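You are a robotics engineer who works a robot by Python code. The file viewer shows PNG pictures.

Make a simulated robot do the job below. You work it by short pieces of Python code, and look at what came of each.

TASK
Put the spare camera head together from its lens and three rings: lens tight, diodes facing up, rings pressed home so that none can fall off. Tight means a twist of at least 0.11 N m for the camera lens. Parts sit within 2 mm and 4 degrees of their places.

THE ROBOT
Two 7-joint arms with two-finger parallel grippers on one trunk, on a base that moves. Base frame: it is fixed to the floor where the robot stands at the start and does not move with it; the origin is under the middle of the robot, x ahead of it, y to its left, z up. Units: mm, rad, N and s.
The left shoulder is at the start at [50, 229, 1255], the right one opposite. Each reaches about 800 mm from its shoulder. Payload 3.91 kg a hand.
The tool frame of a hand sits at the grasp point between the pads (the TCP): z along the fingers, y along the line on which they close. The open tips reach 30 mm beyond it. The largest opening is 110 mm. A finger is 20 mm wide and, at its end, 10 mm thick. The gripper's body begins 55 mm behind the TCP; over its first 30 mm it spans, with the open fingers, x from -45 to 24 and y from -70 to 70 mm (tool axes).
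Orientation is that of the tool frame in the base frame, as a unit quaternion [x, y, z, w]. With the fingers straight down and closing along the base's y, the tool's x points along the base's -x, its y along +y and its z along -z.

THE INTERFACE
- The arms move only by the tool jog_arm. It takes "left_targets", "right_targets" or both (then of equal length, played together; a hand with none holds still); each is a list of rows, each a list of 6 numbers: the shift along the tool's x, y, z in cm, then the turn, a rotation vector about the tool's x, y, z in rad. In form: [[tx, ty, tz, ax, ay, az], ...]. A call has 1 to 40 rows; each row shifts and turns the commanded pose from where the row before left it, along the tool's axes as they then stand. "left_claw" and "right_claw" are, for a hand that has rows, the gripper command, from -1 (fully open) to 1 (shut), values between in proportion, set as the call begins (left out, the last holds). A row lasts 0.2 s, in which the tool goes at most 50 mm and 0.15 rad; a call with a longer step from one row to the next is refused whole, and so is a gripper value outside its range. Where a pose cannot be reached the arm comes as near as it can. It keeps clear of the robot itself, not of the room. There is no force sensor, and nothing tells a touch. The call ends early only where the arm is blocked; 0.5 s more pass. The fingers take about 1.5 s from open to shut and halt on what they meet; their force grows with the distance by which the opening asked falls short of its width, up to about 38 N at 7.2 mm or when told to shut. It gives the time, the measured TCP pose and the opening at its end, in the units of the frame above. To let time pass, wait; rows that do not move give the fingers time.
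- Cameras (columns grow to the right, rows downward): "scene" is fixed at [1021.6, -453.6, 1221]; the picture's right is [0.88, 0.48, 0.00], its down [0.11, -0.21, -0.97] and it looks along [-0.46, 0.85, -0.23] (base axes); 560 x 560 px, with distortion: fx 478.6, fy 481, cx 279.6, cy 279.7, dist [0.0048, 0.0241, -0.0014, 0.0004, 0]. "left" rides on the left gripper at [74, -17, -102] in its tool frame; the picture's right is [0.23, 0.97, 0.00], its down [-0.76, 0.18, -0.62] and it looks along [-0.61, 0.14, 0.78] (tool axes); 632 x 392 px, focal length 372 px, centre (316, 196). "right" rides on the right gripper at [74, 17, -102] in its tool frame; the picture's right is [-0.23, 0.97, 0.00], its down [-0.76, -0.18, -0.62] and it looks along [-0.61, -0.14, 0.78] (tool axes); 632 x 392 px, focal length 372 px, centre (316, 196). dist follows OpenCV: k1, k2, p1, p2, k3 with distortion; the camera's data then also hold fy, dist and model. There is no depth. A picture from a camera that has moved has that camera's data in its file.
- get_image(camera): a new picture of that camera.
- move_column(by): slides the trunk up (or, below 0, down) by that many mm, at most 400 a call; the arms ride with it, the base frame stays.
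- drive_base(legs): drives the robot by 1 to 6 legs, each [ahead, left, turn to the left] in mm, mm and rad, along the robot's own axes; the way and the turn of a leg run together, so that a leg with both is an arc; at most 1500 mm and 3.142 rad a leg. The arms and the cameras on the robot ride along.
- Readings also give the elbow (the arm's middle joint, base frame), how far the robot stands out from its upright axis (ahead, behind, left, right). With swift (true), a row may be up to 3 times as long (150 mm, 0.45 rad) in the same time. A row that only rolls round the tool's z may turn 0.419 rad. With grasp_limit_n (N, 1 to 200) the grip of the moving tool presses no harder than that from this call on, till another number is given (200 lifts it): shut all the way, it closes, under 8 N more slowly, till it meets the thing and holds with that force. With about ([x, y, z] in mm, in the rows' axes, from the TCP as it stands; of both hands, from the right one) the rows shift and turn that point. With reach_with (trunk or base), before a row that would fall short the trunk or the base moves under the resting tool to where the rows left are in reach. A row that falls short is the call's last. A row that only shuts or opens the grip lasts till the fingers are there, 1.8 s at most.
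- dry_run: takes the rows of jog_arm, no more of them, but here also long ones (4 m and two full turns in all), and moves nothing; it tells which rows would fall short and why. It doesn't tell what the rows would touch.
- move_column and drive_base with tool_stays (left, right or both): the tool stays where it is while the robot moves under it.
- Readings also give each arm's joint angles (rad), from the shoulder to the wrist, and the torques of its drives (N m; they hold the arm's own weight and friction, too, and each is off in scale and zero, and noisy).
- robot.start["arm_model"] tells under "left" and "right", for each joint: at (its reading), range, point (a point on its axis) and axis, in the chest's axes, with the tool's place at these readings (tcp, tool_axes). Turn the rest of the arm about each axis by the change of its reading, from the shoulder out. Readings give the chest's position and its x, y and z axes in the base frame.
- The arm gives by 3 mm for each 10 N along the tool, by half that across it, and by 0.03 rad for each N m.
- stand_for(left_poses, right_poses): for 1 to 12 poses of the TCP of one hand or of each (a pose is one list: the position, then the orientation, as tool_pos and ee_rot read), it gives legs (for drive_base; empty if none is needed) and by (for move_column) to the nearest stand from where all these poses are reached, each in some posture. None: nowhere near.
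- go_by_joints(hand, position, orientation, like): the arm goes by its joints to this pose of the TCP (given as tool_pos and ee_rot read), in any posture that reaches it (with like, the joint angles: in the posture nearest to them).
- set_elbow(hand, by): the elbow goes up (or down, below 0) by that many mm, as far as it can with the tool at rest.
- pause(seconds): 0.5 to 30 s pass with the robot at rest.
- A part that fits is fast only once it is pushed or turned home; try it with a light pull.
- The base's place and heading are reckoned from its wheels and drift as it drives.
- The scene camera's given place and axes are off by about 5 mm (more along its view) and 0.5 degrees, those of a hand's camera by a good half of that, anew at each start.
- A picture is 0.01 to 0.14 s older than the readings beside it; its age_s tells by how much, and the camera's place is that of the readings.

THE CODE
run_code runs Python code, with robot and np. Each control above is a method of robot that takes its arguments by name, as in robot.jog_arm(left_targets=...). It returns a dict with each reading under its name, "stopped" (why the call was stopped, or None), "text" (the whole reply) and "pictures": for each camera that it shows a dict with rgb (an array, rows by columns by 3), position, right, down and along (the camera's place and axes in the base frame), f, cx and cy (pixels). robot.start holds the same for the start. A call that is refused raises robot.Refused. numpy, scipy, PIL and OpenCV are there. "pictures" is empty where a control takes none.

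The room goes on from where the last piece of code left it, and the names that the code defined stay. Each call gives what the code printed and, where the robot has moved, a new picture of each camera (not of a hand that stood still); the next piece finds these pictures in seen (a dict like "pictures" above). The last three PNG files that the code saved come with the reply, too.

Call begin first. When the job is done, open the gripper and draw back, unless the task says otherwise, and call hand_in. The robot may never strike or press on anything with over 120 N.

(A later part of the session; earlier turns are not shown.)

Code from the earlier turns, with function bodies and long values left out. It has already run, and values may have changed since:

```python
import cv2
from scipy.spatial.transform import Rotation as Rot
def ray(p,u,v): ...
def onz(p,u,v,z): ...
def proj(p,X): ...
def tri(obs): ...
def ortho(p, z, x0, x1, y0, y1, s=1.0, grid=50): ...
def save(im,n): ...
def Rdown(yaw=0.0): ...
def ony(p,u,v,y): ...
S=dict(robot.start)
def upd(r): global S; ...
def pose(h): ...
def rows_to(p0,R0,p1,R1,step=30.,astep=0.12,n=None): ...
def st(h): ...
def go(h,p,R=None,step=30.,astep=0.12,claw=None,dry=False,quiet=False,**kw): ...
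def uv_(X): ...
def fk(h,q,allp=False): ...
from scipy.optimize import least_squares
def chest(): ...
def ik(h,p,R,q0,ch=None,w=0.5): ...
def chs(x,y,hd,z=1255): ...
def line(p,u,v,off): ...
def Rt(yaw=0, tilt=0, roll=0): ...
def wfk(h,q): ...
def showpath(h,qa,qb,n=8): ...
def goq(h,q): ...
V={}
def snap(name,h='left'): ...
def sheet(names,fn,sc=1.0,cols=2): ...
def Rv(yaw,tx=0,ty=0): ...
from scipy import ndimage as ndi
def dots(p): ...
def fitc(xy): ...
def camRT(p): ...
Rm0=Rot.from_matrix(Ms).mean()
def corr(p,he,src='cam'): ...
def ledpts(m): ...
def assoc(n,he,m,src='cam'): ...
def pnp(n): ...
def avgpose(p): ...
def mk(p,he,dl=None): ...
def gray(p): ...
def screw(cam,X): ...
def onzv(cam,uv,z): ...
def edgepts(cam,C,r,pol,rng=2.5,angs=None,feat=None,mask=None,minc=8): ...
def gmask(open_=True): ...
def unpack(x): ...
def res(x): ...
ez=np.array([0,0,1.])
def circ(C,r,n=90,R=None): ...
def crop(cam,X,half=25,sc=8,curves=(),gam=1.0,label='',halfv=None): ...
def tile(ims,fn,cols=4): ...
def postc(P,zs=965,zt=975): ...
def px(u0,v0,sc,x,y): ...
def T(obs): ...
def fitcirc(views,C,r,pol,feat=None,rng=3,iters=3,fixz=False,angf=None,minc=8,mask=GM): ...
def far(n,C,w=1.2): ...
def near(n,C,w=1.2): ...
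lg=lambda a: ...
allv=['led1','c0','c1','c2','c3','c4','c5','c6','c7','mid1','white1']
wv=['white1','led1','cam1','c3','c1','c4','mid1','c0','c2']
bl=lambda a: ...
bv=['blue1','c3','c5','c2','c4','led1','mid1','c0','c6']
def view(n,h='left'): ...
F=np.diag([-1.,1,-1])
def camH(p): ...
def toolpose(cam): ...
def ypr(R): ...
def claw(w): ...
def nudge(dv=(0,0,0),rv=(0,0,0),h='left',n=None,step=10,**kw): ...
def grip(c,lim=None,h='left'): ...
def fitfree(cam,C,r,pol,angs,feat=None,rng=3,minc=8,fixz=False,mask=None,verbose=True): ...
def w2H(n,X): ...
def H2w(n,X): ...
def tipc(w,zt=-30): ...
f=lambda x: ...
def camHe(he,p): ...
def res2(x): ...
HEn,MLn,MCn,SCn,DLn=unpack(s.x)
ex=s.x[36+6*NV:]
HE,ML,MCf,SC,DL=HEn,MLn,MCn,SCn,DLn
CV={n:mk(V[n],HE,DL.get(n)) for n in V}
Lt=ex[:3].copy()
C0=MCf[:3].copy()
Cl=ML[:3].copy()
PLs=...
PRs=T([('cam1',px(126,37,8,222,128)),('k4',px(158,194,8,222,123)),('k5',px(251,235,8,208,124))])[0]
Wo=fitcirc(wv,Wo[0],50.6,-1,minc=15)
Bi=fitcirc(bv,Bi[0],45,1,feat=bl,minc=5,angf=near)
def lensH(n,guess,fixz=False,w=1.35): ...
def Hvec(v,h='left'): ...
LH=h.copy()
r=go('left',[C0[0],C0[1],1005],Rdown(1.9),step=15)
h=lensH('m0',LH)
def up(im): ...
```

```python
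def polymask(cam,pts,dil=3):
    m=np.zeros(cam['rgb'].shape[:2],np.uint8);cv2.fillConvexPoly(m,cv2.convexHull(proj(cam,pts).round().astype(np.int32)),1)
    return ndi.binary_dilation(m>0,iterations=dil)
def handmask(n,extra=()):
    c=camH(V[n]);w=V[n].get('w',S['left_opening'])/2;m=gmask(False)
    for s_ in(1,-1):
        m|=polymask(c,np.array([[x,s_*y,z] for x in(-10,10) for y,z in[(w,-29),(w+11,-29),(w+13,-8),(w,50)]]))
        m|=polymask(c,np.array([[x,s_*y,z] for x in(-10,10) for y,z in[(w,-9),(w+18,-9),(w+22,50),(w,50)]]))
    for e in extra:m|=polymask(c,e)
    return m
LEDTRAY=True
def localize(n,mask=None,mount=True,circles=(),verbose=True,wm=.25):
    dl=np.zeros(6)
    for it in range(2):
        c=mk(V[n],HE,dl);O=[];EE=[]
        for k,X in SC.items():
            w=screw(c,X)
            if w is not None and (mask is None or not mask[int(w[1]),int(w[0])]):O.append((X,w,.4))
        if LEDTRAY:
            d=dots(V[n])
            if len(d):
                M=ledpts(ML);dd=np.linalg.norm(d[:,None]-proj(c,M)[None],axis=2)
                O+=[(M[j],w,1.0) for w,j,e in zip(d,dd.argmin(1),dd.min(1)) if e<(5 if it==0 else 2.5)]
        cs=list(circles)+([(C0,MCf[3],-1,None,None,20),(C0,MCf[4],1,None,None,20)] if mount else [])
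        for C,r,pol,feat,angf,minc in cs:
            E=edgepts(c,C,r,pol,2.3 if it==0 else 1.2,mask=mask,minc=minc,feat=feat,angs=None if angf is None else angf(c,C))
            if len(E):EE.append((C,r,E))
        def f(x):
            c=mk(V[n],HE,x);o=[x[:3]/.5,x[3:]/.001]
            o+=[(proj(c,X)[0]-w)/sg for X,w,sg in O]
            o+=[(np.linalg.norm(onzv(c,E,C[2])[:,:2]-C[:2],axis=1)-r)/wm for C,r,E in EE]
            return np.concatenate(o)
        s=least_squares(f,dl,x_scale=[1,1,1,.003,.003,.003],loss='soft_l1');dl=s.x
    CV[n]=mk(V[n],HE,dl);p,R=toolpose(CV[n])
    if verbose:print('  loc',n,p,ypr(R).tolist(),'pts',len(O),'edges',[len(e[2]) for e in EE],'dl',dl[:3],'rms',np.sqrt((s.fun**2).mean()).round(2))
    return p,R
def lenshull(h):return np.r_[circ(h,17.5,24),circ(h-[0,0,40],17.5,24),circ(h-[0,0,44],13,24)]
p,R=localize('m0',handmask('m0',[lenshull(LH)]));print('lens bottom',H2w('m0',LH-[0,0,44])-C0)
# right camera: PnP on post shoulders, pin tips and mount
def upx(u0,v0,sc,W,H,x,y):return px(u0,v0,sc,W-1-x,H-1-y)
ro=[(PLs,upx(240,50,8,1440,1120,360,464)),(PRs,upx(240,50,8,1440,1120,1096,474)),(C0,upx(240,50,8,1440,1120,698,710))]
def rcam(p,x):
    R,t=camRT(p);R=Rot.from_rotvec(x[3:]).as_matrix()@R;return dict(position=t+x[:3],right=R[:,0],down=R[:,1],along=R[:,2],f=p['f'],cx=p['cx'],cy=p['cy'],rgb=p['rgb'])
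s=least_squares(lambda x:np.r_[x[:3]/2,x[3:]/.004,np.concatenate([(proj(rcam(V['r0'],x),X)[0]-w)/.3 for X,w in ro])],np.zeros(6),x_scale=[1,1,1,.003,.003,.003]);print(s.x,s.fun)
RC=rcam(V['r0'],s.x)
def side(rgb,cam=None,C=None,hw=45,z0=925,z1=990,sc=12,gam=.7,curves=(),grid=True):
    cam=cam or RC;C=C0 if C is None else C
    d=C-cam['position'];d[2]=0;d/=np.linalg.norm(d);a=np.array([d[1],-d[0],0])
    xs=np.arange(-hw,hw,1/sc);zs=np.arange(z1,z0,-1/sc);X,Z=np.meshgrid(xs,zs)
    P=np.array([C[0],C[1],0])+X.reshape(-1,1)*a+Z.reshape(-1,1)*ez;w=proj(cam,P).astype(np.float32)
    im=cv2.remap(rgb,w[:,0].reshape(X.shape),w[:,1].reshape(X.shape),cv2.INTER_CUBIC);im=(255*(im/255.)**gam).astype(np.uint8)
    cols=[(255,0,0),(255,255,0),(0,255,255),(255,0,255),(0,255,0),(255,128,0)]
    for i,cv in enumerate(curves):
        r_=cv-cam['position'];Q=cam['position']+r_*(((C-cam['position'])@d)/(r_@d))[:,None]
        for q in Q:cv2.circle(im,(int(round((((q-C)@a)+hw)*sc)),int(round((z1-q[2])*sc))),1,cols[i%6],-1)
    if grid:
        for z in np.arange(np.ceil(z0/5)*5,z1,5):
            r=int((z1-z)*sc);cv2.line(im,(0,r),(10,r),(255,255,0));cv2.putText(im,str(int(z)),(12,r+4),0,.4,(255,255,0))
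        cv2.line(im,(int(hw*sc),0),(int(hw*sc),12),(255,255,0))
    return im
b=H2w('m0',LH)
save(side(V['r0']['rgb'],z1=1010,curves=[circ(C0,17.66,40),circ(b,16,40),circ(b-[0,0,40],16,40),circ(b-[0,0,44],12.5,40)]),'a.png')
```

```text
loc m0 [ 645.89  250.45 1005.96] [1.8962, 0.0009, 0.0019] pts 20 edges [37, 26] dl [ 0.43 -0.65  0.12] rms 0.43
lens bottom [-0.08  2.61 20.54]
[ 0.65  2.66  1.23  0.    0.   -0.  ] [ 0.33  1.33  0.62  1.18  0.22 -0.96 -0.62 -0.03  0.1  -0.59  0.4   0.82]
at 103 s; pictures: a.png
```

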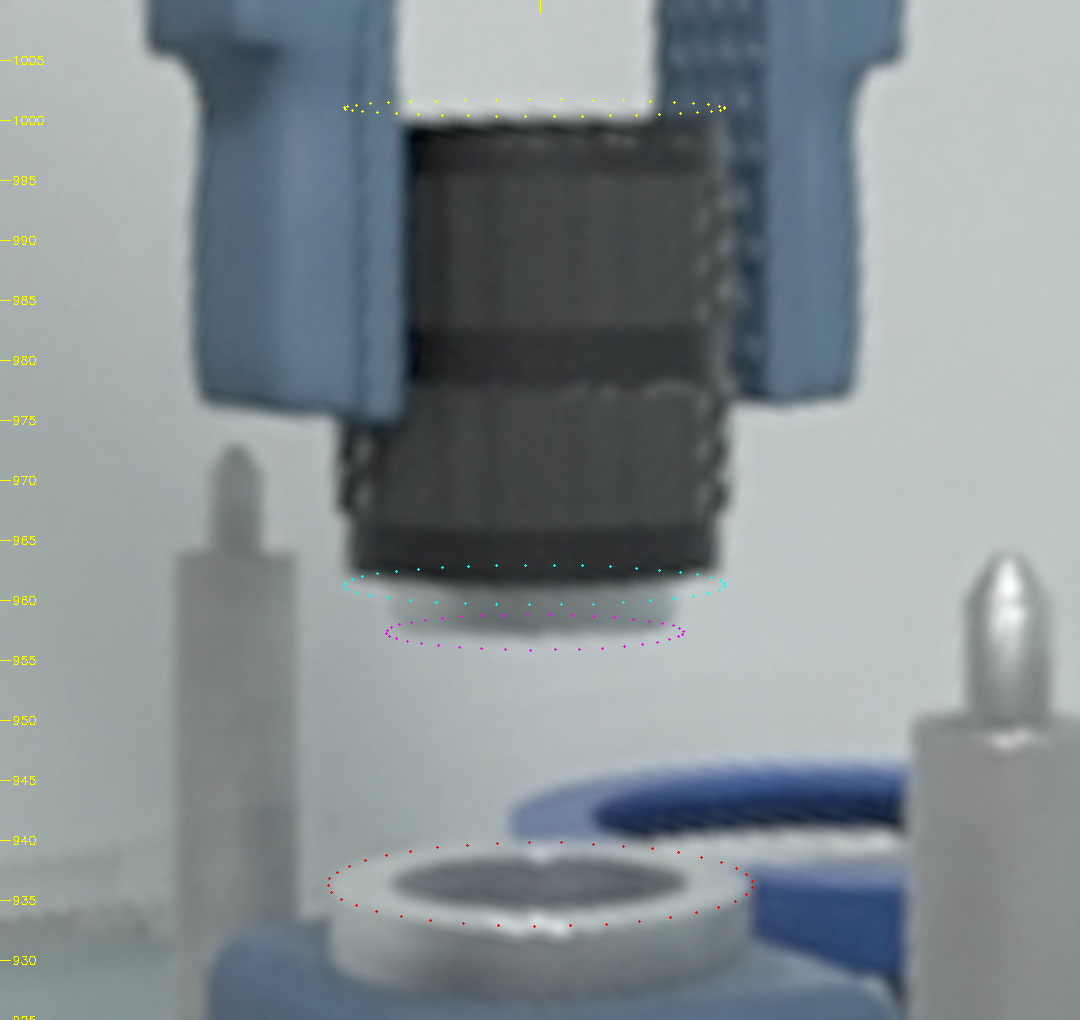

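```python
def roll(a,dz=0,step=0.3,about=None,**kw):
    n=max(1,int(np.ceil(abs(a)/step)));rows=[[0,0,float(-dz/10/n),0,0,float(a/n)]]*n
    if about is not None:kw['about']=[float(x) for x in about]
    return upd(robot.jog_arm(left_targets=rows,**kw))
def rimg():return robot.get_image(camera='right')['pictures']['right']['rgb']
def lensside(rgb,z):
    # left and right silhouette of the lens at height z
    im=side(rgb,hw=24,z0=z-1,z1=z+1,sc=10,gam=1,grid=False).astype(float).mean((0,2));d=ndi.gaussian_filter1d(im,3,order=1)
    a=d[40:120].argmin()+40;b=d[360:440].argmax()+360;return round((a+b)/20-24,2),round((b-a)/10,2)
nudge([0.1,-2.6,0]);ims=[]
for i in range(4):
    if i:roll(np.pi/2)
    n='m1%d'%i;view(n);p,R=localize(n,handmask(n,[lenshull(LH)]));g=rimg()
    d=C0-RC['position'];a_=np.array([d[1],-d[0],0])/np.hypot(*d[:2])
    print('  side',lensside(g,964.5),'predicted',((H2w(n,LH-[0,0,37])-C0)@a_).round(2),'tau7',S['left_joint torques'][6],S['left_joint angles'][6])
    ims.append(side(g,hw=30,z0=930,z1=1005,sc=8))
tile(ims,'a.png')
print([robot.pause(seconds=0.5)['left_joint torques'][6] for i in range(6)])
```

```text
loc m10 [ 646.22  247.84 1007.06] [1.8959, 0.0006, 0.0019] pts 20 edges [34, 19] dl [0.31 0.2  0.09] rms 0.34
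  side (np.float64(0.1), np.float64(31.4)) predicted 0.25 tau7 -0.16 2.625
  loc m11 [ 646.91  246.62 1005.49] [0.3247, 0.0033, -0.0028] pts 8 edges [34, 19] dl [ 0.04  0.46 -0.06] rms 0.4
  side (np.float64(1.15), np.float64(31.5)) predicted 1.37 tau7 -0.12 1.059
  loc m12 [ 646.81  246.36 1007.98] [-1.2461, -0.0005, 0.0009] pts 10 edges [38, 28] dl [0.46 0.81 0.43] rms 0.55
  side (np.float64(1.2), np.float64(31.6)) predicted 1.4 tau7 -0.07 -0.506
  loc m13 [ 647.79  246.98 1007.2 ] [-2.8162, -0.0024, -0.0007] pts 0 edges [33, 15] dl [ 0.83 -0.6   0.51] rms 0.74
  side (np.float64(1.6), np.float64(31.4)) predicted 1.9 tau7 -0.09 -2.079
[-0.16, -0.14, -0.18, -0.16, -0.15, -0.15]
at 113 s; pictures: scene, left, a.png
```

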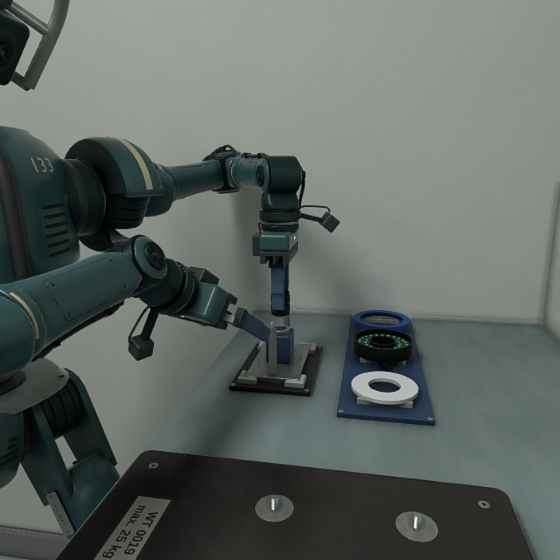

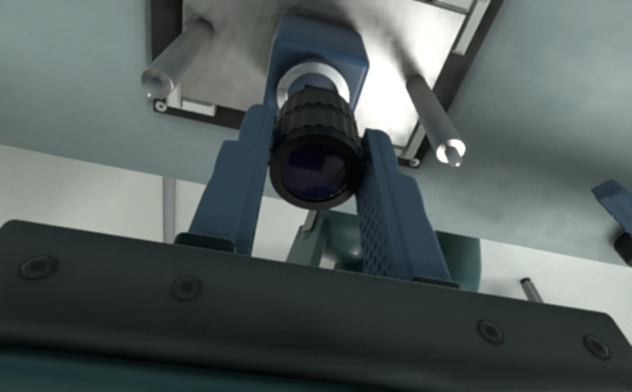

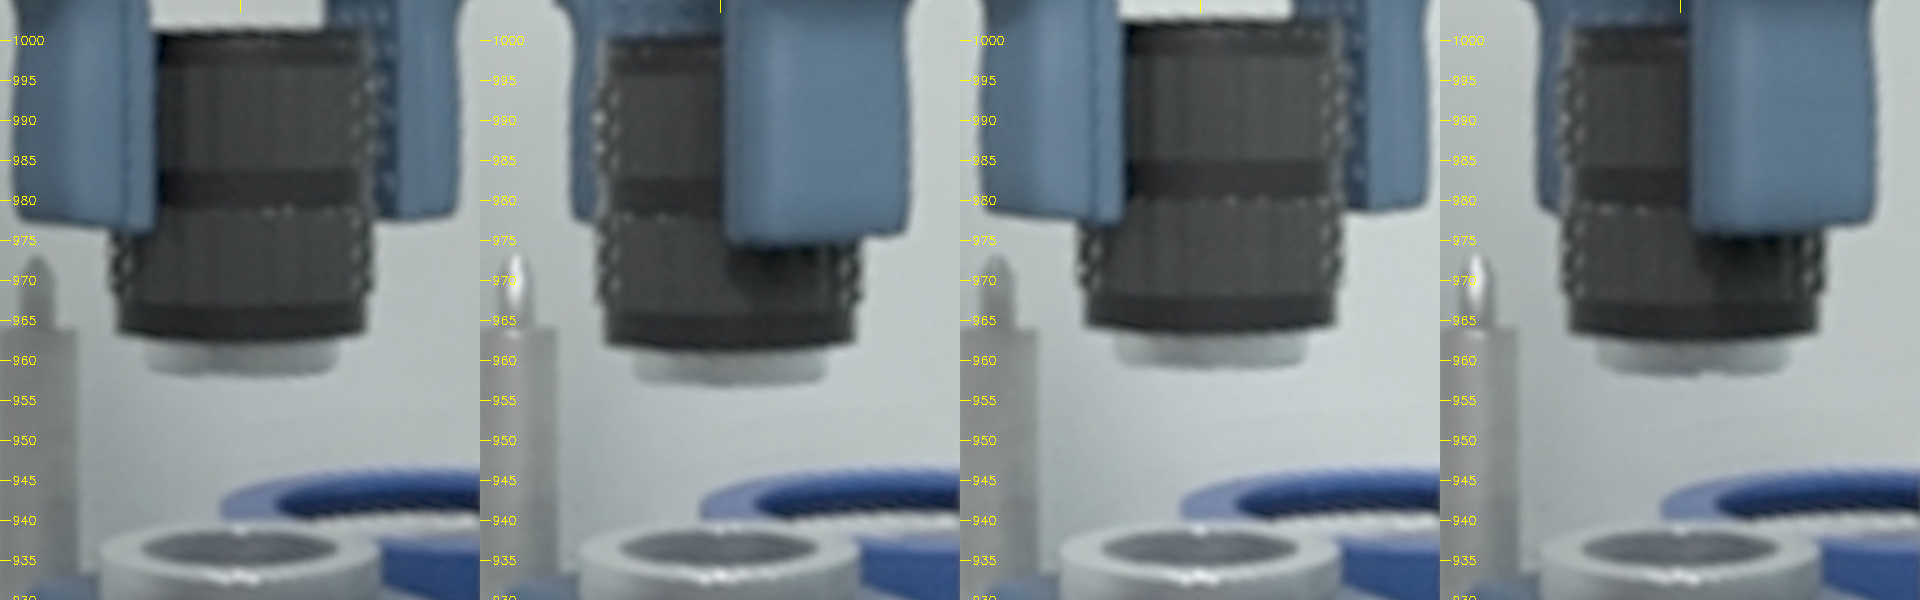

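```python
LB=LH-[0,0,42.4]
roll(-np.pi)
def lenspos(n,ret=False):
    view(n);p,R=localize(n,handmask(n,[np.r_[circ(LH,17.2,24),circ(LH-[0,0,35],17.0,24),circ(LH-[0,0,38.5],16,24)]]));g=rimg();b=H2w(n,LB)-C0
    print('  bottom-mount',b,'side',lensside(g,C0[2]+b[2]+6),'pred',(b@a_).round(2),'tau',S['left_joint torques']);V[n]['side']=g
    return b
b=lenspos('m2')
nudge([-b[0],-b[1],8-b[2]]);b=lenspos('m3')
for i in range(3):
    nudge([-b[0],-b[1],3-b[2]]);b=lenspos('m4')
    if np.hypot(*b[:2])<.35:break
save(np.hstack([side(V['m4']['side'],hw=30,z0=925,z1=985,sc=12),crop(CV['m4'],C0,60,6,[circ(C0,17.66,40)])]),'a.png')
```

```text
loc m2 [ 647.5   247.04 1006.69] [0.3205, 0.0004, -0.0032] pts 12 edges [39, 32] dl [ 0.18 -0.04 -0.1 ] rms 0.39
  bottom-mount [ 1.87 -0.93 22.87] side (np.float64(1.75), np.float64(31.5)) pred 2.0 tau [3.48, 3.22, 5.51, -1.86, -0.07, 0.06, -0.21]
  loc m3 [645.15 247.49 991.75] [0.3195, -0.0001, -0.0024] pts 4 edges [29] dl [-0.04  0.26 -0.54] rms 0.51
  bottom-mount [-0.48 -0.44  7.93] side (np.float64(-0.4), np.float64(31.4)) pred -0.39 tau [3.59, 2.79, 5.68, -1.69, -0.07, 0.05, -0.15]
  loc m4 [645.47 247.79 986.97] [0.3196, 0.0004, -0.0028] pts 2 edges [26] dl [ 0.92  0.26 -0.19] rms 0.49
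  bottom-mount [-0.17 -0.17  3.14] side (np.float64(-0.25), np.float64(31.1)) pred -0.14 tau [3.61, 3.74, 5.64, -1.54, -0.07, 0.02, -0.15]
at 119 s; pictures: scene, left, a.png
```

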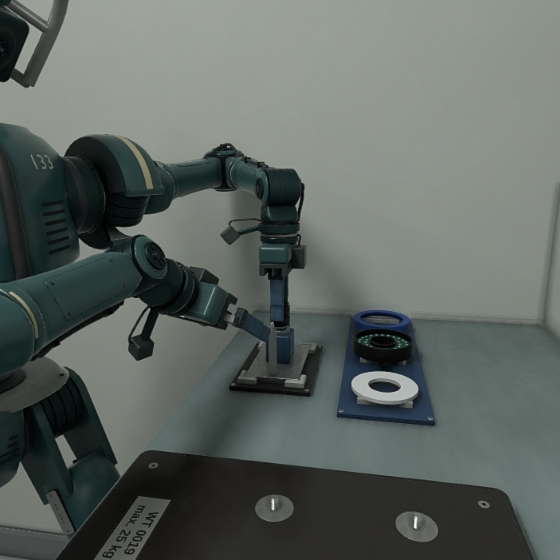

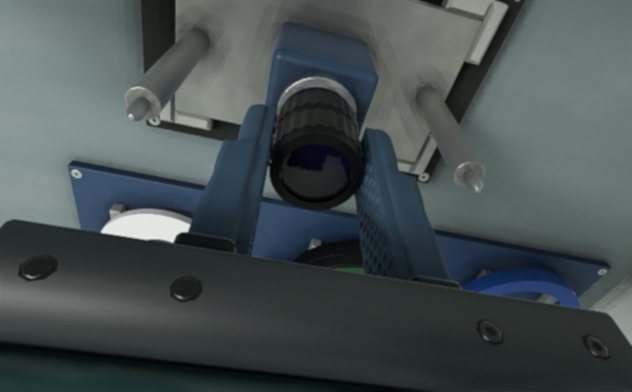

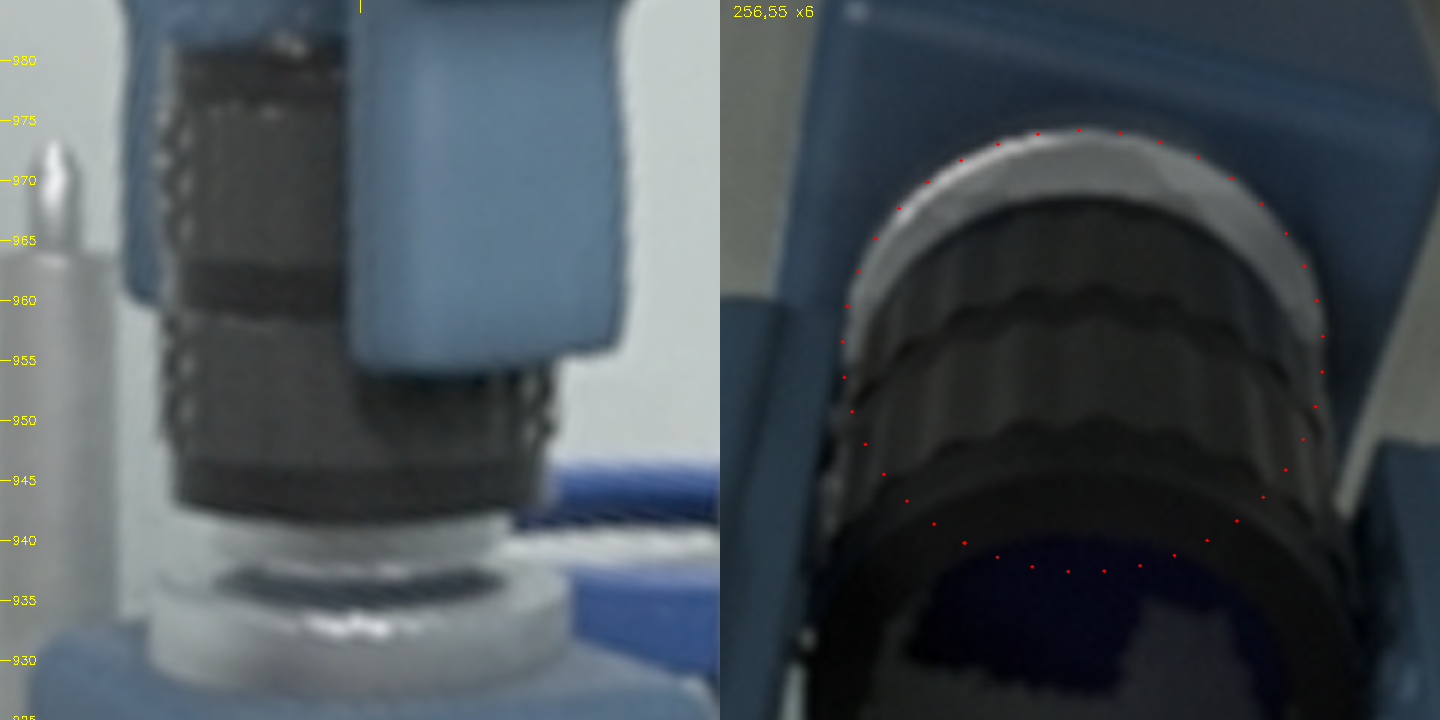

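```python
def lensz(rgb):
    im=side(rgb,hw=4,z0=928,z1=950,sc=20,gam=1,grid=False).astype(float).mean((1,2));d=ndi.gaussian_filter1d(np.log(im),4,order=1)
    i=d.argmax();z=950-i/20;cam=RC['position'];D_=np.hypot(*(C0-cam)[:2])
    return round(cam[2]+(z-cam[2])*(D_-15.7)/D_-C0[2],2)   # gap under the lens shoulder
def tau7(n=5):return np.mean([upd(robot.pause(seconds=0.5))['left_joint torques'] for i in range(n)],0).round(3).tolist()
print(lensz(V['m4']['side']),tau7(3))
ims=[]
for dz in(3,1.5,1.5):
    nudge([0,0,-dz],n=2);b=lenspos('m5');g=V['m5']['side'];print('gap',lensz(g),'lensH',lensH('m5',LH));ims.append(side(g,hw=25,z0=925,z1=985,sc=12))
tile(ims,'a.png',3)
```

```text
0.86 [3.327, 3.29, 5.673, -1.62, -0.07, 0.03, -0.147]
Traceback (most recent call last):
  File "code47", line 10, in <module>
    nudge([0,0,-dz],n=2);b=lenspos('m5');g=V['m5']['side'];print('gap',lensz(g),'lensH',lensH('m5',LH));ims.append(side(g,hw=25,z0=925,z1=985,sc=12))
                           ~~~~~~~^^^^^^
  File "code46", line 5, in lenspos
    view(n);p,R=localize(n,handmask(n,[np.r_[circ(LH,17.2,24),circ(LH-[0,0,35],17.0,24),circ(LH-[0,0,38.5],16,24)]]));g=rimg();b=H2w(n,LB)-C0
                ~~~~~~~~^^^^^^^^^^^^^^^^^^^^^^^^^^^^^^^^^^^^^^^^^^^^^^^^^^^^^^^^^^^^^^^^^^^^^^^^^^^^^^^^^^^^^^^^^^^^^
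  File "code44", line 21, in localize
    d=dots(V[n])
  File "code20", line 10, in dots
    hull=np.zeros(gm.shape,np.uint8);cv2.fillConvexPoly(hull,cv2.convexHull(np.argwhere(gm)[:,::-1].astype(np.int32)),1)
                                     ~~~~~~~~~~~~~~~~~~^^^^^^^^^^^^^^^^^^^^^^^^^^^^^^^^^^^^^^^^^^^^^^^^^^^^^^^^^^^^^^^^^
cv2.error: OpenCV(4.12.0) /io/opencv/modules/imgproc/src/drawing.cpp:2404: error: (-215:Assertion failed) points.checkVector(2, CV_32S) >= 0 in function 'fillConvexPoly'
at 122 s; pictures: scene, left
```

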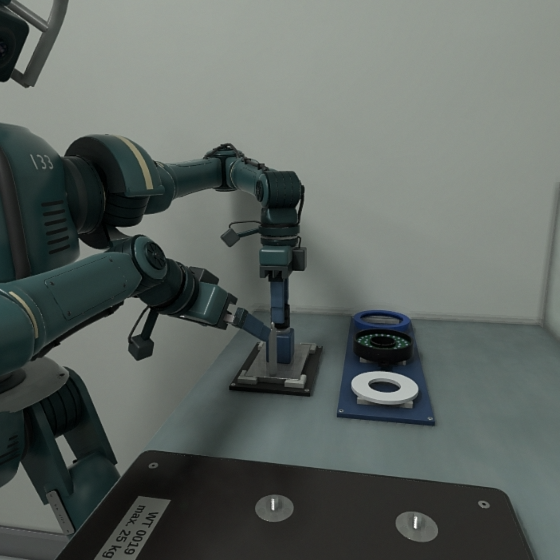

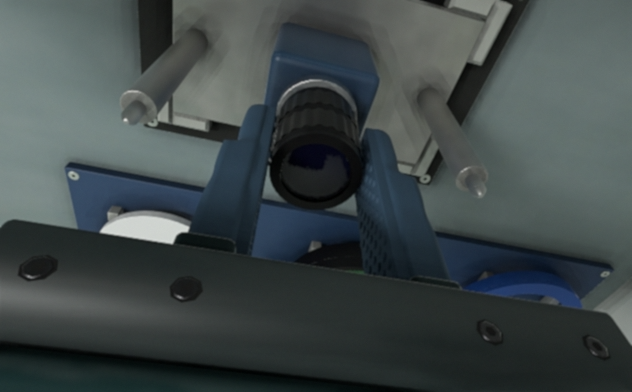

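```python
_dots=dots
def dots(p):
    try:return _dots(p).reshape(-1,2)
    except cv2.error:return np.zeros((0,2))
def lensz(rgb):
    im=side(rgb,hw=4,z0=928,z1=946,sc=20,gam=1,grid=False).astype(float).mean((1,2));d=ndi.gaussian_filter1d(np.log(im),4,order=1)
    pk=[i for i in range(1,len(d)-1) if d[i]>=d[i-1] and d[i]>d[i+1] and d[i]>0.5*d.max()]
    i=pk[0];z=946-i/20;cam=RC['position'];D_=np.hypot(*(C0-cam)[:2])
    return round(cam[2]+(z-cam[2])*(D_-15.7)/D_-C0[2],2)
print(lensz(V['m4']['side']))
ims=[]
for dz in(0,1.5,1.5):
    if dz:nudge([0,0,-dz],n=2)
    b=lenspos('m5');g=V['m5']['side'];print('gap',lensz(g));lensH('m5',LH);ims.append(side(g,hw=25,z0=925,z1=985,sc=12))
tile(ims,'a.png',3)
```

```text
7.54
  loc m5 [645.72 248.07 983.14] [0.319, -0.0016, -0.0024] pts 2 edges [23] dl [-1.18 -0.01 -0.5 ] rms 0.61
  bottom-mount [ 0.16  0.17 -0.68] side (np.float64(0.1), np.float64(30.8)) pred 0.13 tau [4.1, 3.03, 6.26, -2.05, -0.3, 0.14, -0.11]
gap 3.77
  fit [ 0.84  0.08 -5.76] n 50 mad 0.012
  loc m5 [645.68 248.06 983.09] [0.3197, -0.0033, -0.0027] pts 2 edges [23] dl [-1.06  0.09 -0.44] rms 0.55
  bottom-mount [ 0.2   0.17 -0.73] side (np.float64(0.05), np.float64(30.7)) pred 0.17 tau [2.97, 3.34, 4.98, -1.76, -0.1, 0.15, -0.14]
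gap 3.68
  fit [ 0.95  0.1  -5.88] n 50 mad 0.01
  loc m5 [645.65 248.06 983.12] [0.3197, -0.0034, -0.0026] pts 2 edges [23] dl [-1.09  0.07 -0.43] rms 0.54
  bottom-mount [ 0.18  0.17 -0.7 ] side (np.float64(0.15), np.float64(30.7)) pred 0.14 tau [2.03, 2.88, 4.29, -1.52, -0.12, 0.18, -0.12]
gap 3.59
  fit [ 0.92  0.1  -5.86] n 50 mad 0.014
at 124 s; pictures: scene, a.png
```

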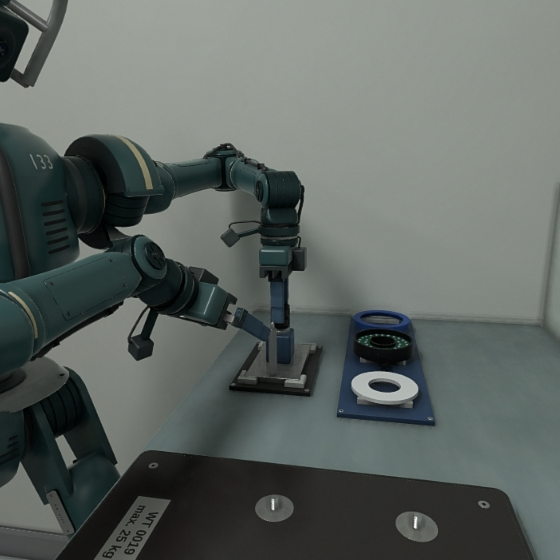

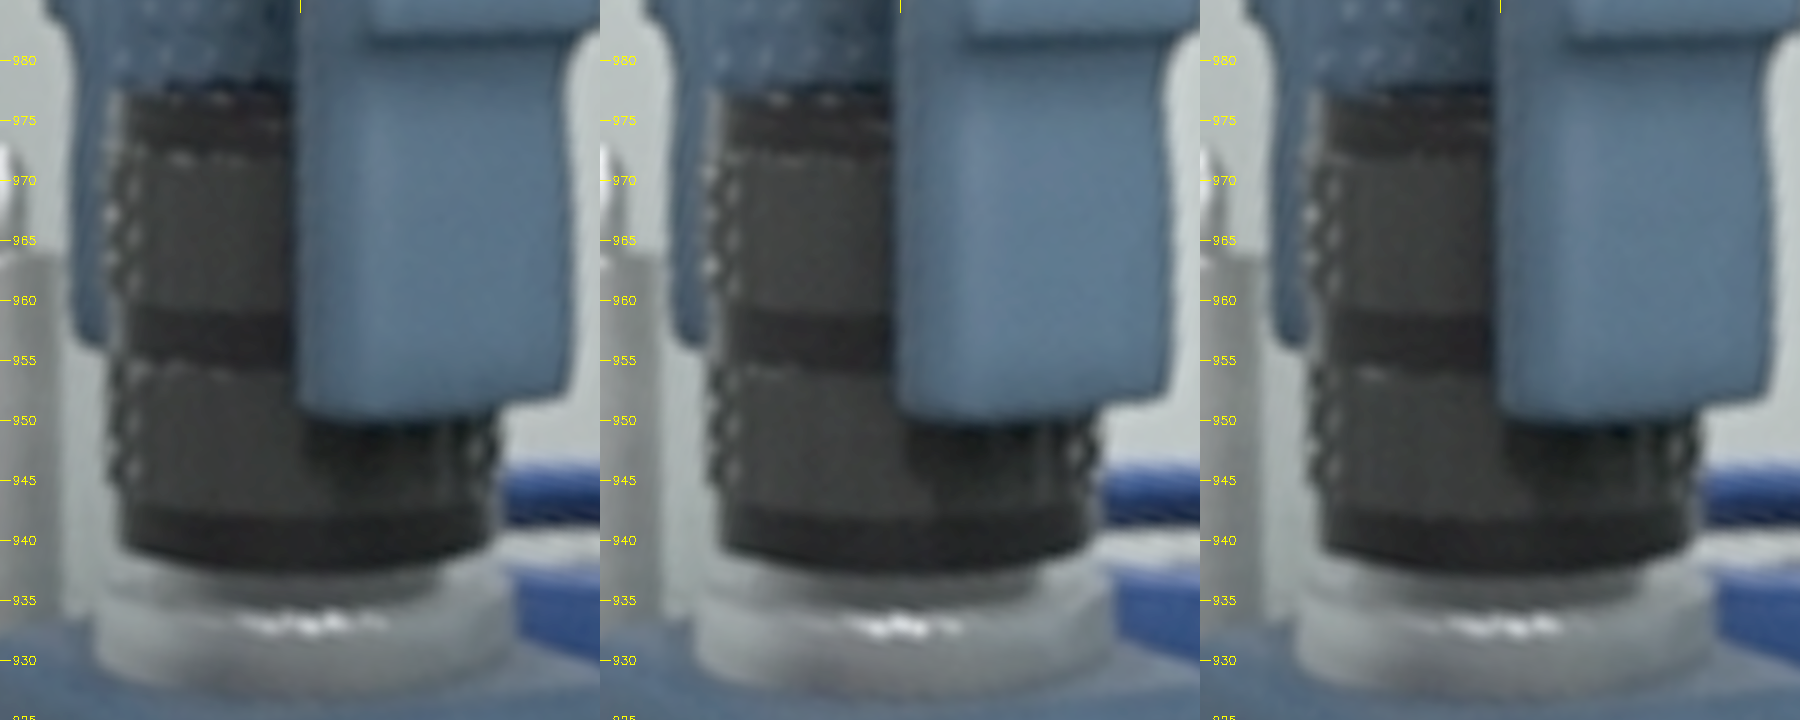

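```python
ims=[]
def status(tag=''):
    g=rimg();print(tag,'gap',lensz(g),'side',lensside(g,C0[2]+5.5),'q7',S['left_joint angles'][6],'pos',pose('left')[0],'open',S['left_opening'],'tau',S['left_joint torques']);return g
for i in range(4):
    r=roll(0.9,step=.15);g=status();ims.append(side(g,hw=22,z0=925,z1=985,sc=10))
    if abs(S['left_joint torques'][6]+.13)>.3:break
tile(ims,'a.png',4)
```

```text
gap 3.49 side (np.float64(0.0), np.float64(30.6)) q7 0.161 pos [646.3 248.3 982.9] open 33.5 tau [1.32, 3.14, 4.38, -1.42, -0.01, -0.01, -0.17]
 gap 3.26 side (np.float64(0.1), np.float64(30.6)) q7 -0.745 pos [646.4 248.4 982.8] open 33.5 tau [1.51, 3.26, 4.4, -1.59, -0.27, 0.09, -0.22]
 gap 3.16 side (np.float64(-0.15), np.float64(30.7)) q7 -1.646 pos [646.5 248.3 982.7] open 33.5 tau [2.09, 3.59, 4.92, -1.47, -0.31, -0.15, -0.23]
 gap 3.21 side (np.float64(-0.1), np.float64(30.6)) q7 -2.545 pos [645.7 248.5 982.4] open 33.5 tau [2.48, 4.12, 4.57, -1.12, -0.19, 0.0, -0.17]
at 130 s; pictures: scene, left, a.png
```

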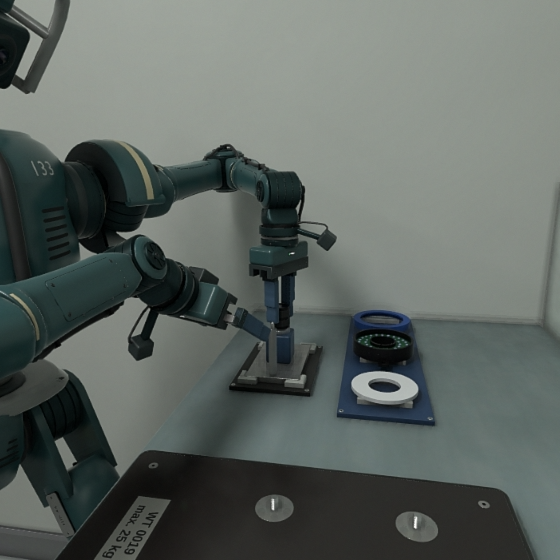

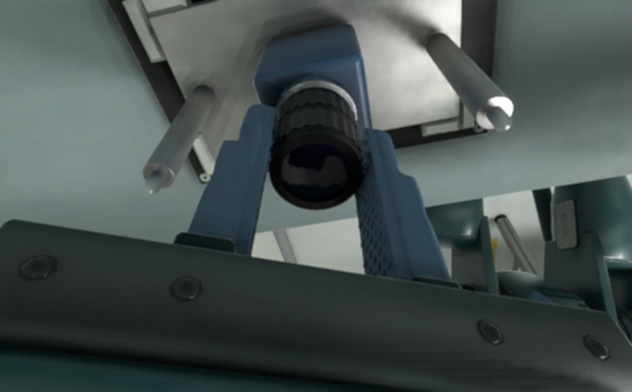

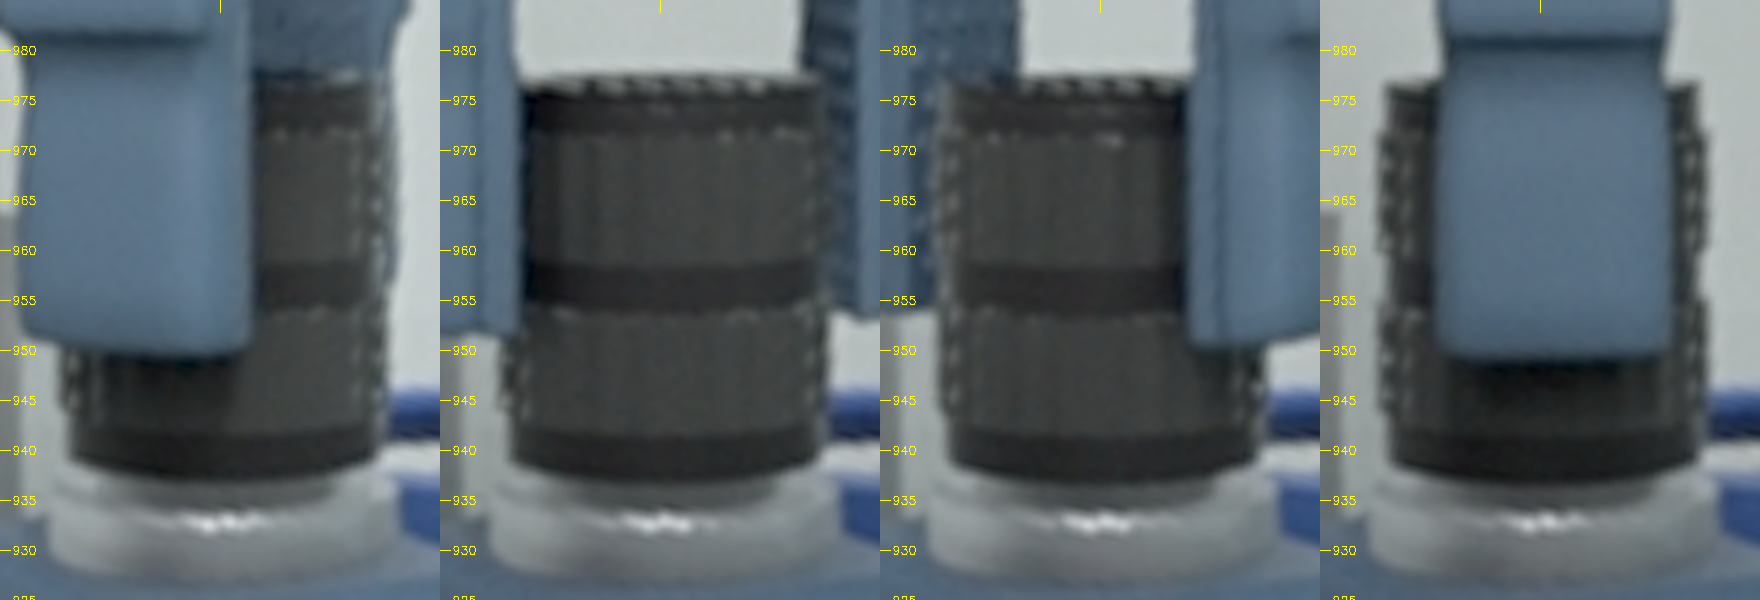

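```python
def windback(qt=2.8):
    grip(claw(52));roll(-(qt-S['left_joint angles'][6]),step=.35)
def centre():
    for i in range(3):
        view('w');gap=lensz(rimg());top=C0[2]+gap+37.8
        p,R=localize('w',handmask('w',[lenshull(LH)]),mount=False,verbose=False)
        h=fitfree(camH(V['w']),[0,0,top-p[2]],15.97,1,np.linspace(-1.35,1.35,50)-.23,verbose=False)
        h2=w2H('w',[C0[0],C0[1],top]);print('  centre',h,h2)
        e=(h+h2)/2;dz=e[2]+5.2
        if np.hypot(*e[:2])<.6 and abs(dz)<1.2:break
        nudge(Hvec([e[0],e[1],dz]))
nudge([0,0,2.5]);status('eased')
windback();g=status('back');centre()
print(grip(1,15));status('gripped')
ims=[]
for i in range(4):
    r=roll(1.38,dz=-0.25,step=.2);g=status();ims.append(side(g,hw=22,z0=925,z1=985,sc=10))
    if abs(S['left_joint torques'][6]+.13)>.25:break
tile(ims,'a.png',4)
```

```text
eased gap 3.54 side (np.float64(-0.3), np.float64(30.8)) q7 -2.545 pos [645.6 248.4 982.4] open 33.5 tau [3.6, 4.79, 5.85, -1.06, 0.29, -0.16, -0.08]
back gap 3.21 side (np.float64(-0.45), np.float64(30.9)) q7 2.798 pos [644.6 248.7 983.8] open 52.2 tau [2.71, 4.52, 5.3, -1.95, -0.19, 0.15, -0.2]
  centre [-1.4   0.56 -3.83] [-0.23  0.5  -5.96]
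  centre [-1.48 -0.52 -3.72] [-0.43 -0.36 -5.53]
  centre [-0.53 -0.48 -4.74] [ 0.71 -0.25 -6.9 ]
33.0
gripped gap 3.12 side (np.float64(-0.45), np.float64(30.7)) q7 2.798 pos [646.7 248.2 984.1] open 33.0 tau [3.3, 4.86, 5.55, -1.78, -0.08, 0.03, -0.16]
 gap 2.69 side (np.float64(0.45), np.float64(30.9)) q7 1.421 pos [645.9 248.2 983.9] open 33.1 tau [3.36, 3.32, 6.51, -2.1, -0.52, 0.72, -0.17]
 gap 3.26 side (np.float64(0.3), np.float64(30.8)) q7 0.04 pos [646.1 249.2 983.4] open 32.5 tau [3.33, 1.98, 6.34, -1.63, 0.23, 0.93, -0.19]
 gap 2.64 side (np.float64(0.25), np.float64(30.9)) q7 -1.337 pos [646.8 248.1 984.7] open 32.5 tau [4.57, 2.55, 7.02, -1.05, 0.24, 0.91, -0.19]
 gap 2.69 side (np.float64(-0.15), np.float64(30.7)) q7 -2.717 pos [646.  246.4 982.7] open 32.5 tau [4.02, 3.99, 7.0, -0.73, 0.33, 0.47, -0.19]
at 147 s; pictures: scene, left, a.png
```

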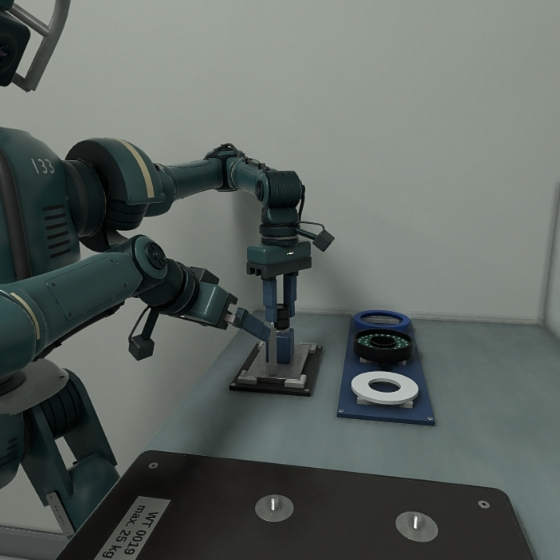

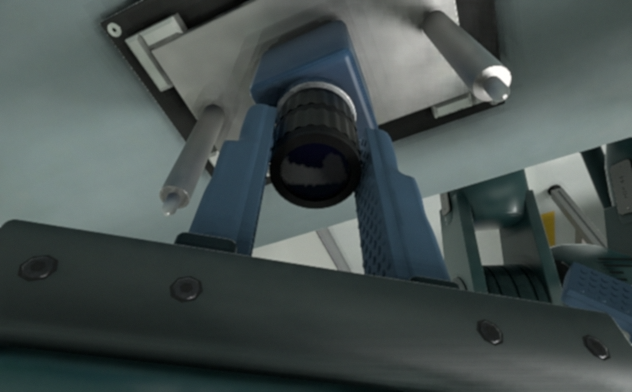

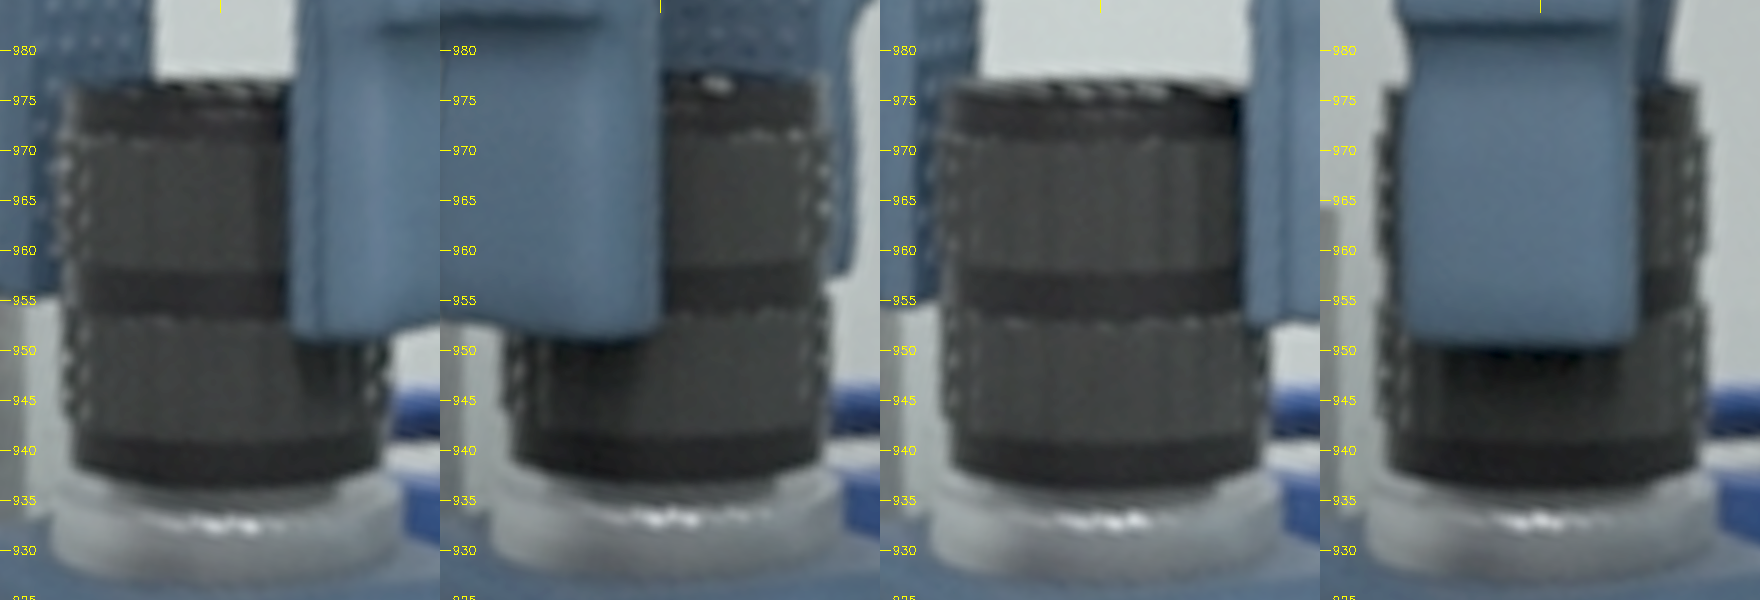

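```python
def windback2(qt=2.8,n=4):
    grip(claw(52));P=[];a=-(qt-S['left_joint angles'][6])/n
    for i in range(n+1):
        if i:roll(a,step=.35)
        view('w');p,R=localize('w',handmask('w',[lenshull(LH)]),mount=False,verbose=False)
        h=fitfree(camH(V['w']),w2H('w',[C0[0],C0[1],977]),15.97,1,np.linspace(-1.35,1.35,50)-.23,verbose=False,fixz=True)
        print('  ',p,ypr(R).tolist(),'lens top at',H2w('w',h),'tau',S['left_joint torques']);P.append(p)
    return np.array(P)
P=windback2();print(P[1:].mean(0)-C0);g=status()
save(np.hstack([side(g,hw=45,z0=915,z1=985,sc=10),side(V['m4']['side'],hw=45,z0=915,z1=985,sc=10)]),'a.png')
```

```text
[647.29 246.22 986.01] [2.8231, -0.0002, 0.0005] lens top at [645.71 247.61 977.  ] tau [3.24, 4.16, 5.47, -1.53, -0.13, 0.04, -0.14]
   [646.51 246.5  984.55] [-2.0757, -0.0006, 0.0016] lens top at [646.02 247.31 977.  ] tau [3.49, 3.85, 5.26, -1.84, -0.1, 0.02, -0.21]
   [647.18 246.   984.59] [-0.6962, -0.0011, -0.0034] lens top at [645.89 247.52 977.  ] tau [3.39, 4.4, 5.46, -1.81, -0.06, 0.04, -0.2]
   [645.99 246.14 984.32] [0.6825, 0.0003, -0.0004] lens top at [646.05 247.37 977.  ] tau [3.1, 3.88, 5.43, -1.67, -0.07, 0.06, -0.21]
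   [646.43 246.73 983.85] [2.0585, 0.0001, 0.0018] lens top at [645.61 247.84 977.  ] tau [3.69, 4.15, 5.24, -1.66, -0.07, 0.09, -0.18]
[ 0.72 -1.57 47.76]
 gap 2.41 side (np.float64(-0.15), np.float64(30.5)) q7 2.798 pos [645.6 247.1 983.2] open 52.0 tau [3.69, 4.15, 5.24, -1.66, -0.07, 0.09, -0.18]
at 156 s; pictures: scene, left, a.png
```

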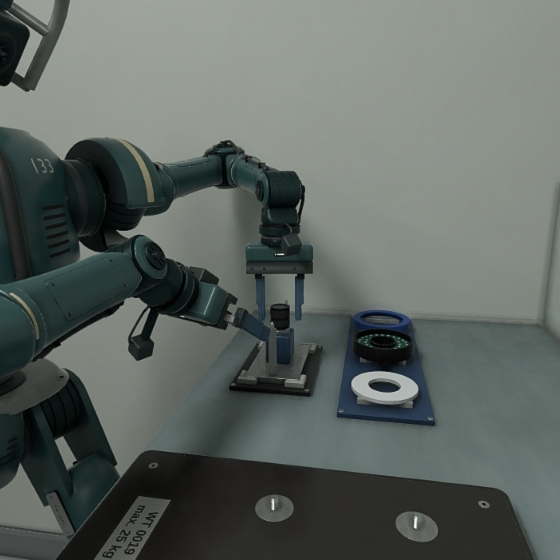

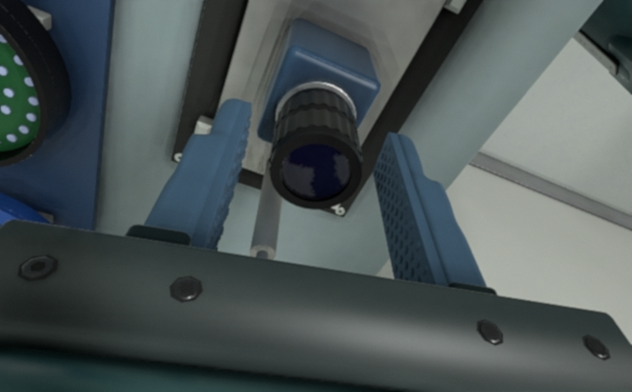

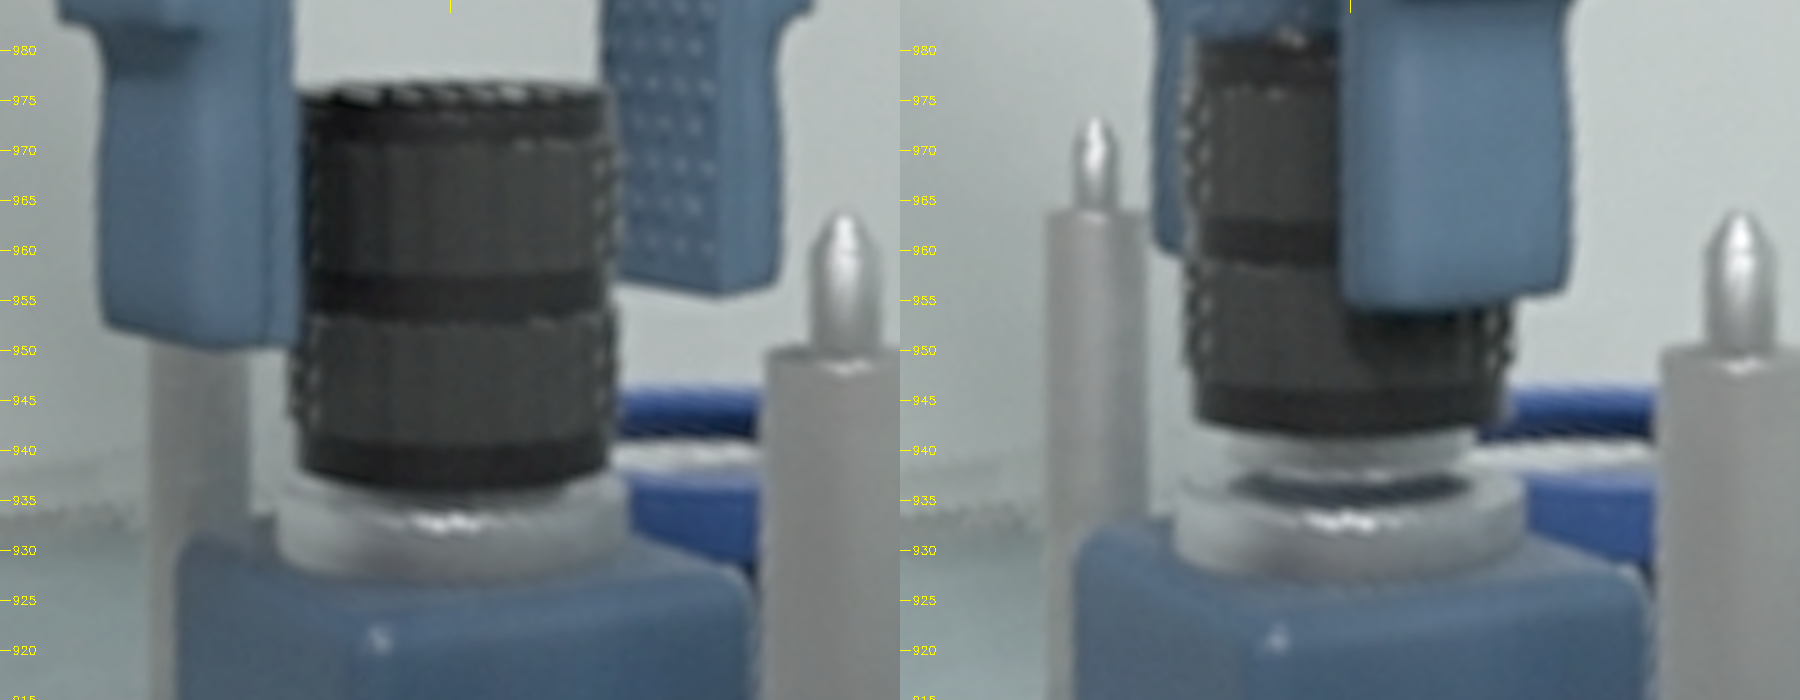

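```python
def stroke(total=5.5,n=4,lim=15,push=1.5,thr=.15):
    print('grip',grip(1,lim));nudge([0,0,-push]);ims=[]
    for i in range(n):
        r=roll(total/n,dz=-total/n*.126,step=.2);g=status();ims.append(side(g,hw=22,z0=925,z1=985,sc=10))
        if S['left_joint torques'][6]<-.17-thr:print('torque up');return ims,True
    return ims,False
LAX=np.array([645.85,247.55])
def recentre(P,push=1.5):
    e=LAX-P[1:,:2].mean(0);print('axis err',e);nudge([e[0]*.8,e[1]*.8,push])
recentre(P,-1.0)
ims,t=stroke()
if not t:
    P=windback2();status('free');recentre(P)
    ims2,t=stroke();ims+=ims2
tile(ims,'a.png',4)
```

```text
axis err [-0.68  1.21]
grip 32.9
 gap 1.99 side (np.float64(-0.85), np.float64(29.5)) q7 1.415 pos [645.6 248.1 981.9] open 32.9 tau [2.67, 4.37, 5.27, -2.21, -0.51, 0.24, -0.21]
 gap 1.89 side (np.float64(-0.35), np.float64(31.3)) q7 0.047 pos [645.6 247.9 981.7] open 32.9 tau [2.76, 4.91, 5.54, -1.91, -0.11, 0.03, -0.16]
 gap 1.66 side (np.float64(-0.45), np.float64(30.9)) q7 -1.33 pos [645.4 247.9 981.5] open 32.9 tau [3.05, 4.04, 5.87, -2.64, -0.45, 0.14, -0.19]
 gap 1.8 side (np.float64(-0.05), np.float64(30.3)) q7 -2.704 pos [645.9 248.2 982.6] open 32.9 tau [3.19, 3.5, 6.14, -1.57, -0.01, 0.68, -0.21]
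   [645.98 247.38 982.28] [2.8504, 0.0006, 0.0001] lens top at [646.26 247.39 977.  ] tau [3.5, 4.2, 5.33, -1.87, -0.1, 0.06, -0.15]
   [645.63 247.73 981.27] [-2.062, 0.0009, -0.0007] lens top at [645.61 247.78 977.  ] tau [3.22, 3.93, 5.51, -1.69, -0.08, 0.01, -0.18]
   [645.16 247.91 981.9 ] [-0.6891, -0.0009, 0.0007] lens top at [645.36 247.74 977.  ] tau [3.15, 4.75, 5.44, -1.83, -0.1, 0.01, -0.2]
   [645.67 247.64 981.91] [0.6864, 0.005, -0.0043] lens top at [645.65 247.05 977.01] tau [3.66, 5.28, 5.33, -1.96, -0.11, 0.04, -0.19]
   [646.27 247.99 981.62] [2.0599, 0.0043, -0.0014] lens top at [646.51 247.62 977.  ] tau [3.67, 5.68, 5.26, -1.93, -0.08, 0.05, -0.19]
free gap 1.56 side (np.float64(0.1), np.float64(31.6)) q7 2.787 pos [646.1 248.6 980.7] open 51.9 tau [3.67, 5.68, 5.26, -1.93, -0.08, 0.05, -0.19]
axis err [ 0.17 -0.27]
grip 32.7
 gap 1.14 side (np.float64(-0.3), np.float64(29.8)) q7 1.415 pos [645.5 248.  983.2] open 32.7 tau [1.83, 4.58, 4.56, -1.96, -0.19, 0.19, -0.17]
 gap 1.14 side (np.float64(0.3), np.float64(31.6)) q7 0.038 pos [645.4 248.3 982.9] open 32.7 tau [1.75, 3.33, 4.41, -1.09, 0.55, 0.31, -0.22]
 gap 0.71 side (np.float64(0.0), np.float64(31.4)) q7 -1.339 pos [647.1 247.2 983.6] open 32.7 tau [2.11, 4.34, 4.22, -1.54, -0.15, 0.23, -0.22]
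 gap 1.0 side (np.float64(0.75), np.float64(32.3)) q7 -2.707 pos [647.3 246.8 983.4] open 32.7 tau [2.7, 3.5, 5.13, -1.53, 0.14, 0.6, -0.16]
at 185 s; pictures: scene, left, a.png
```

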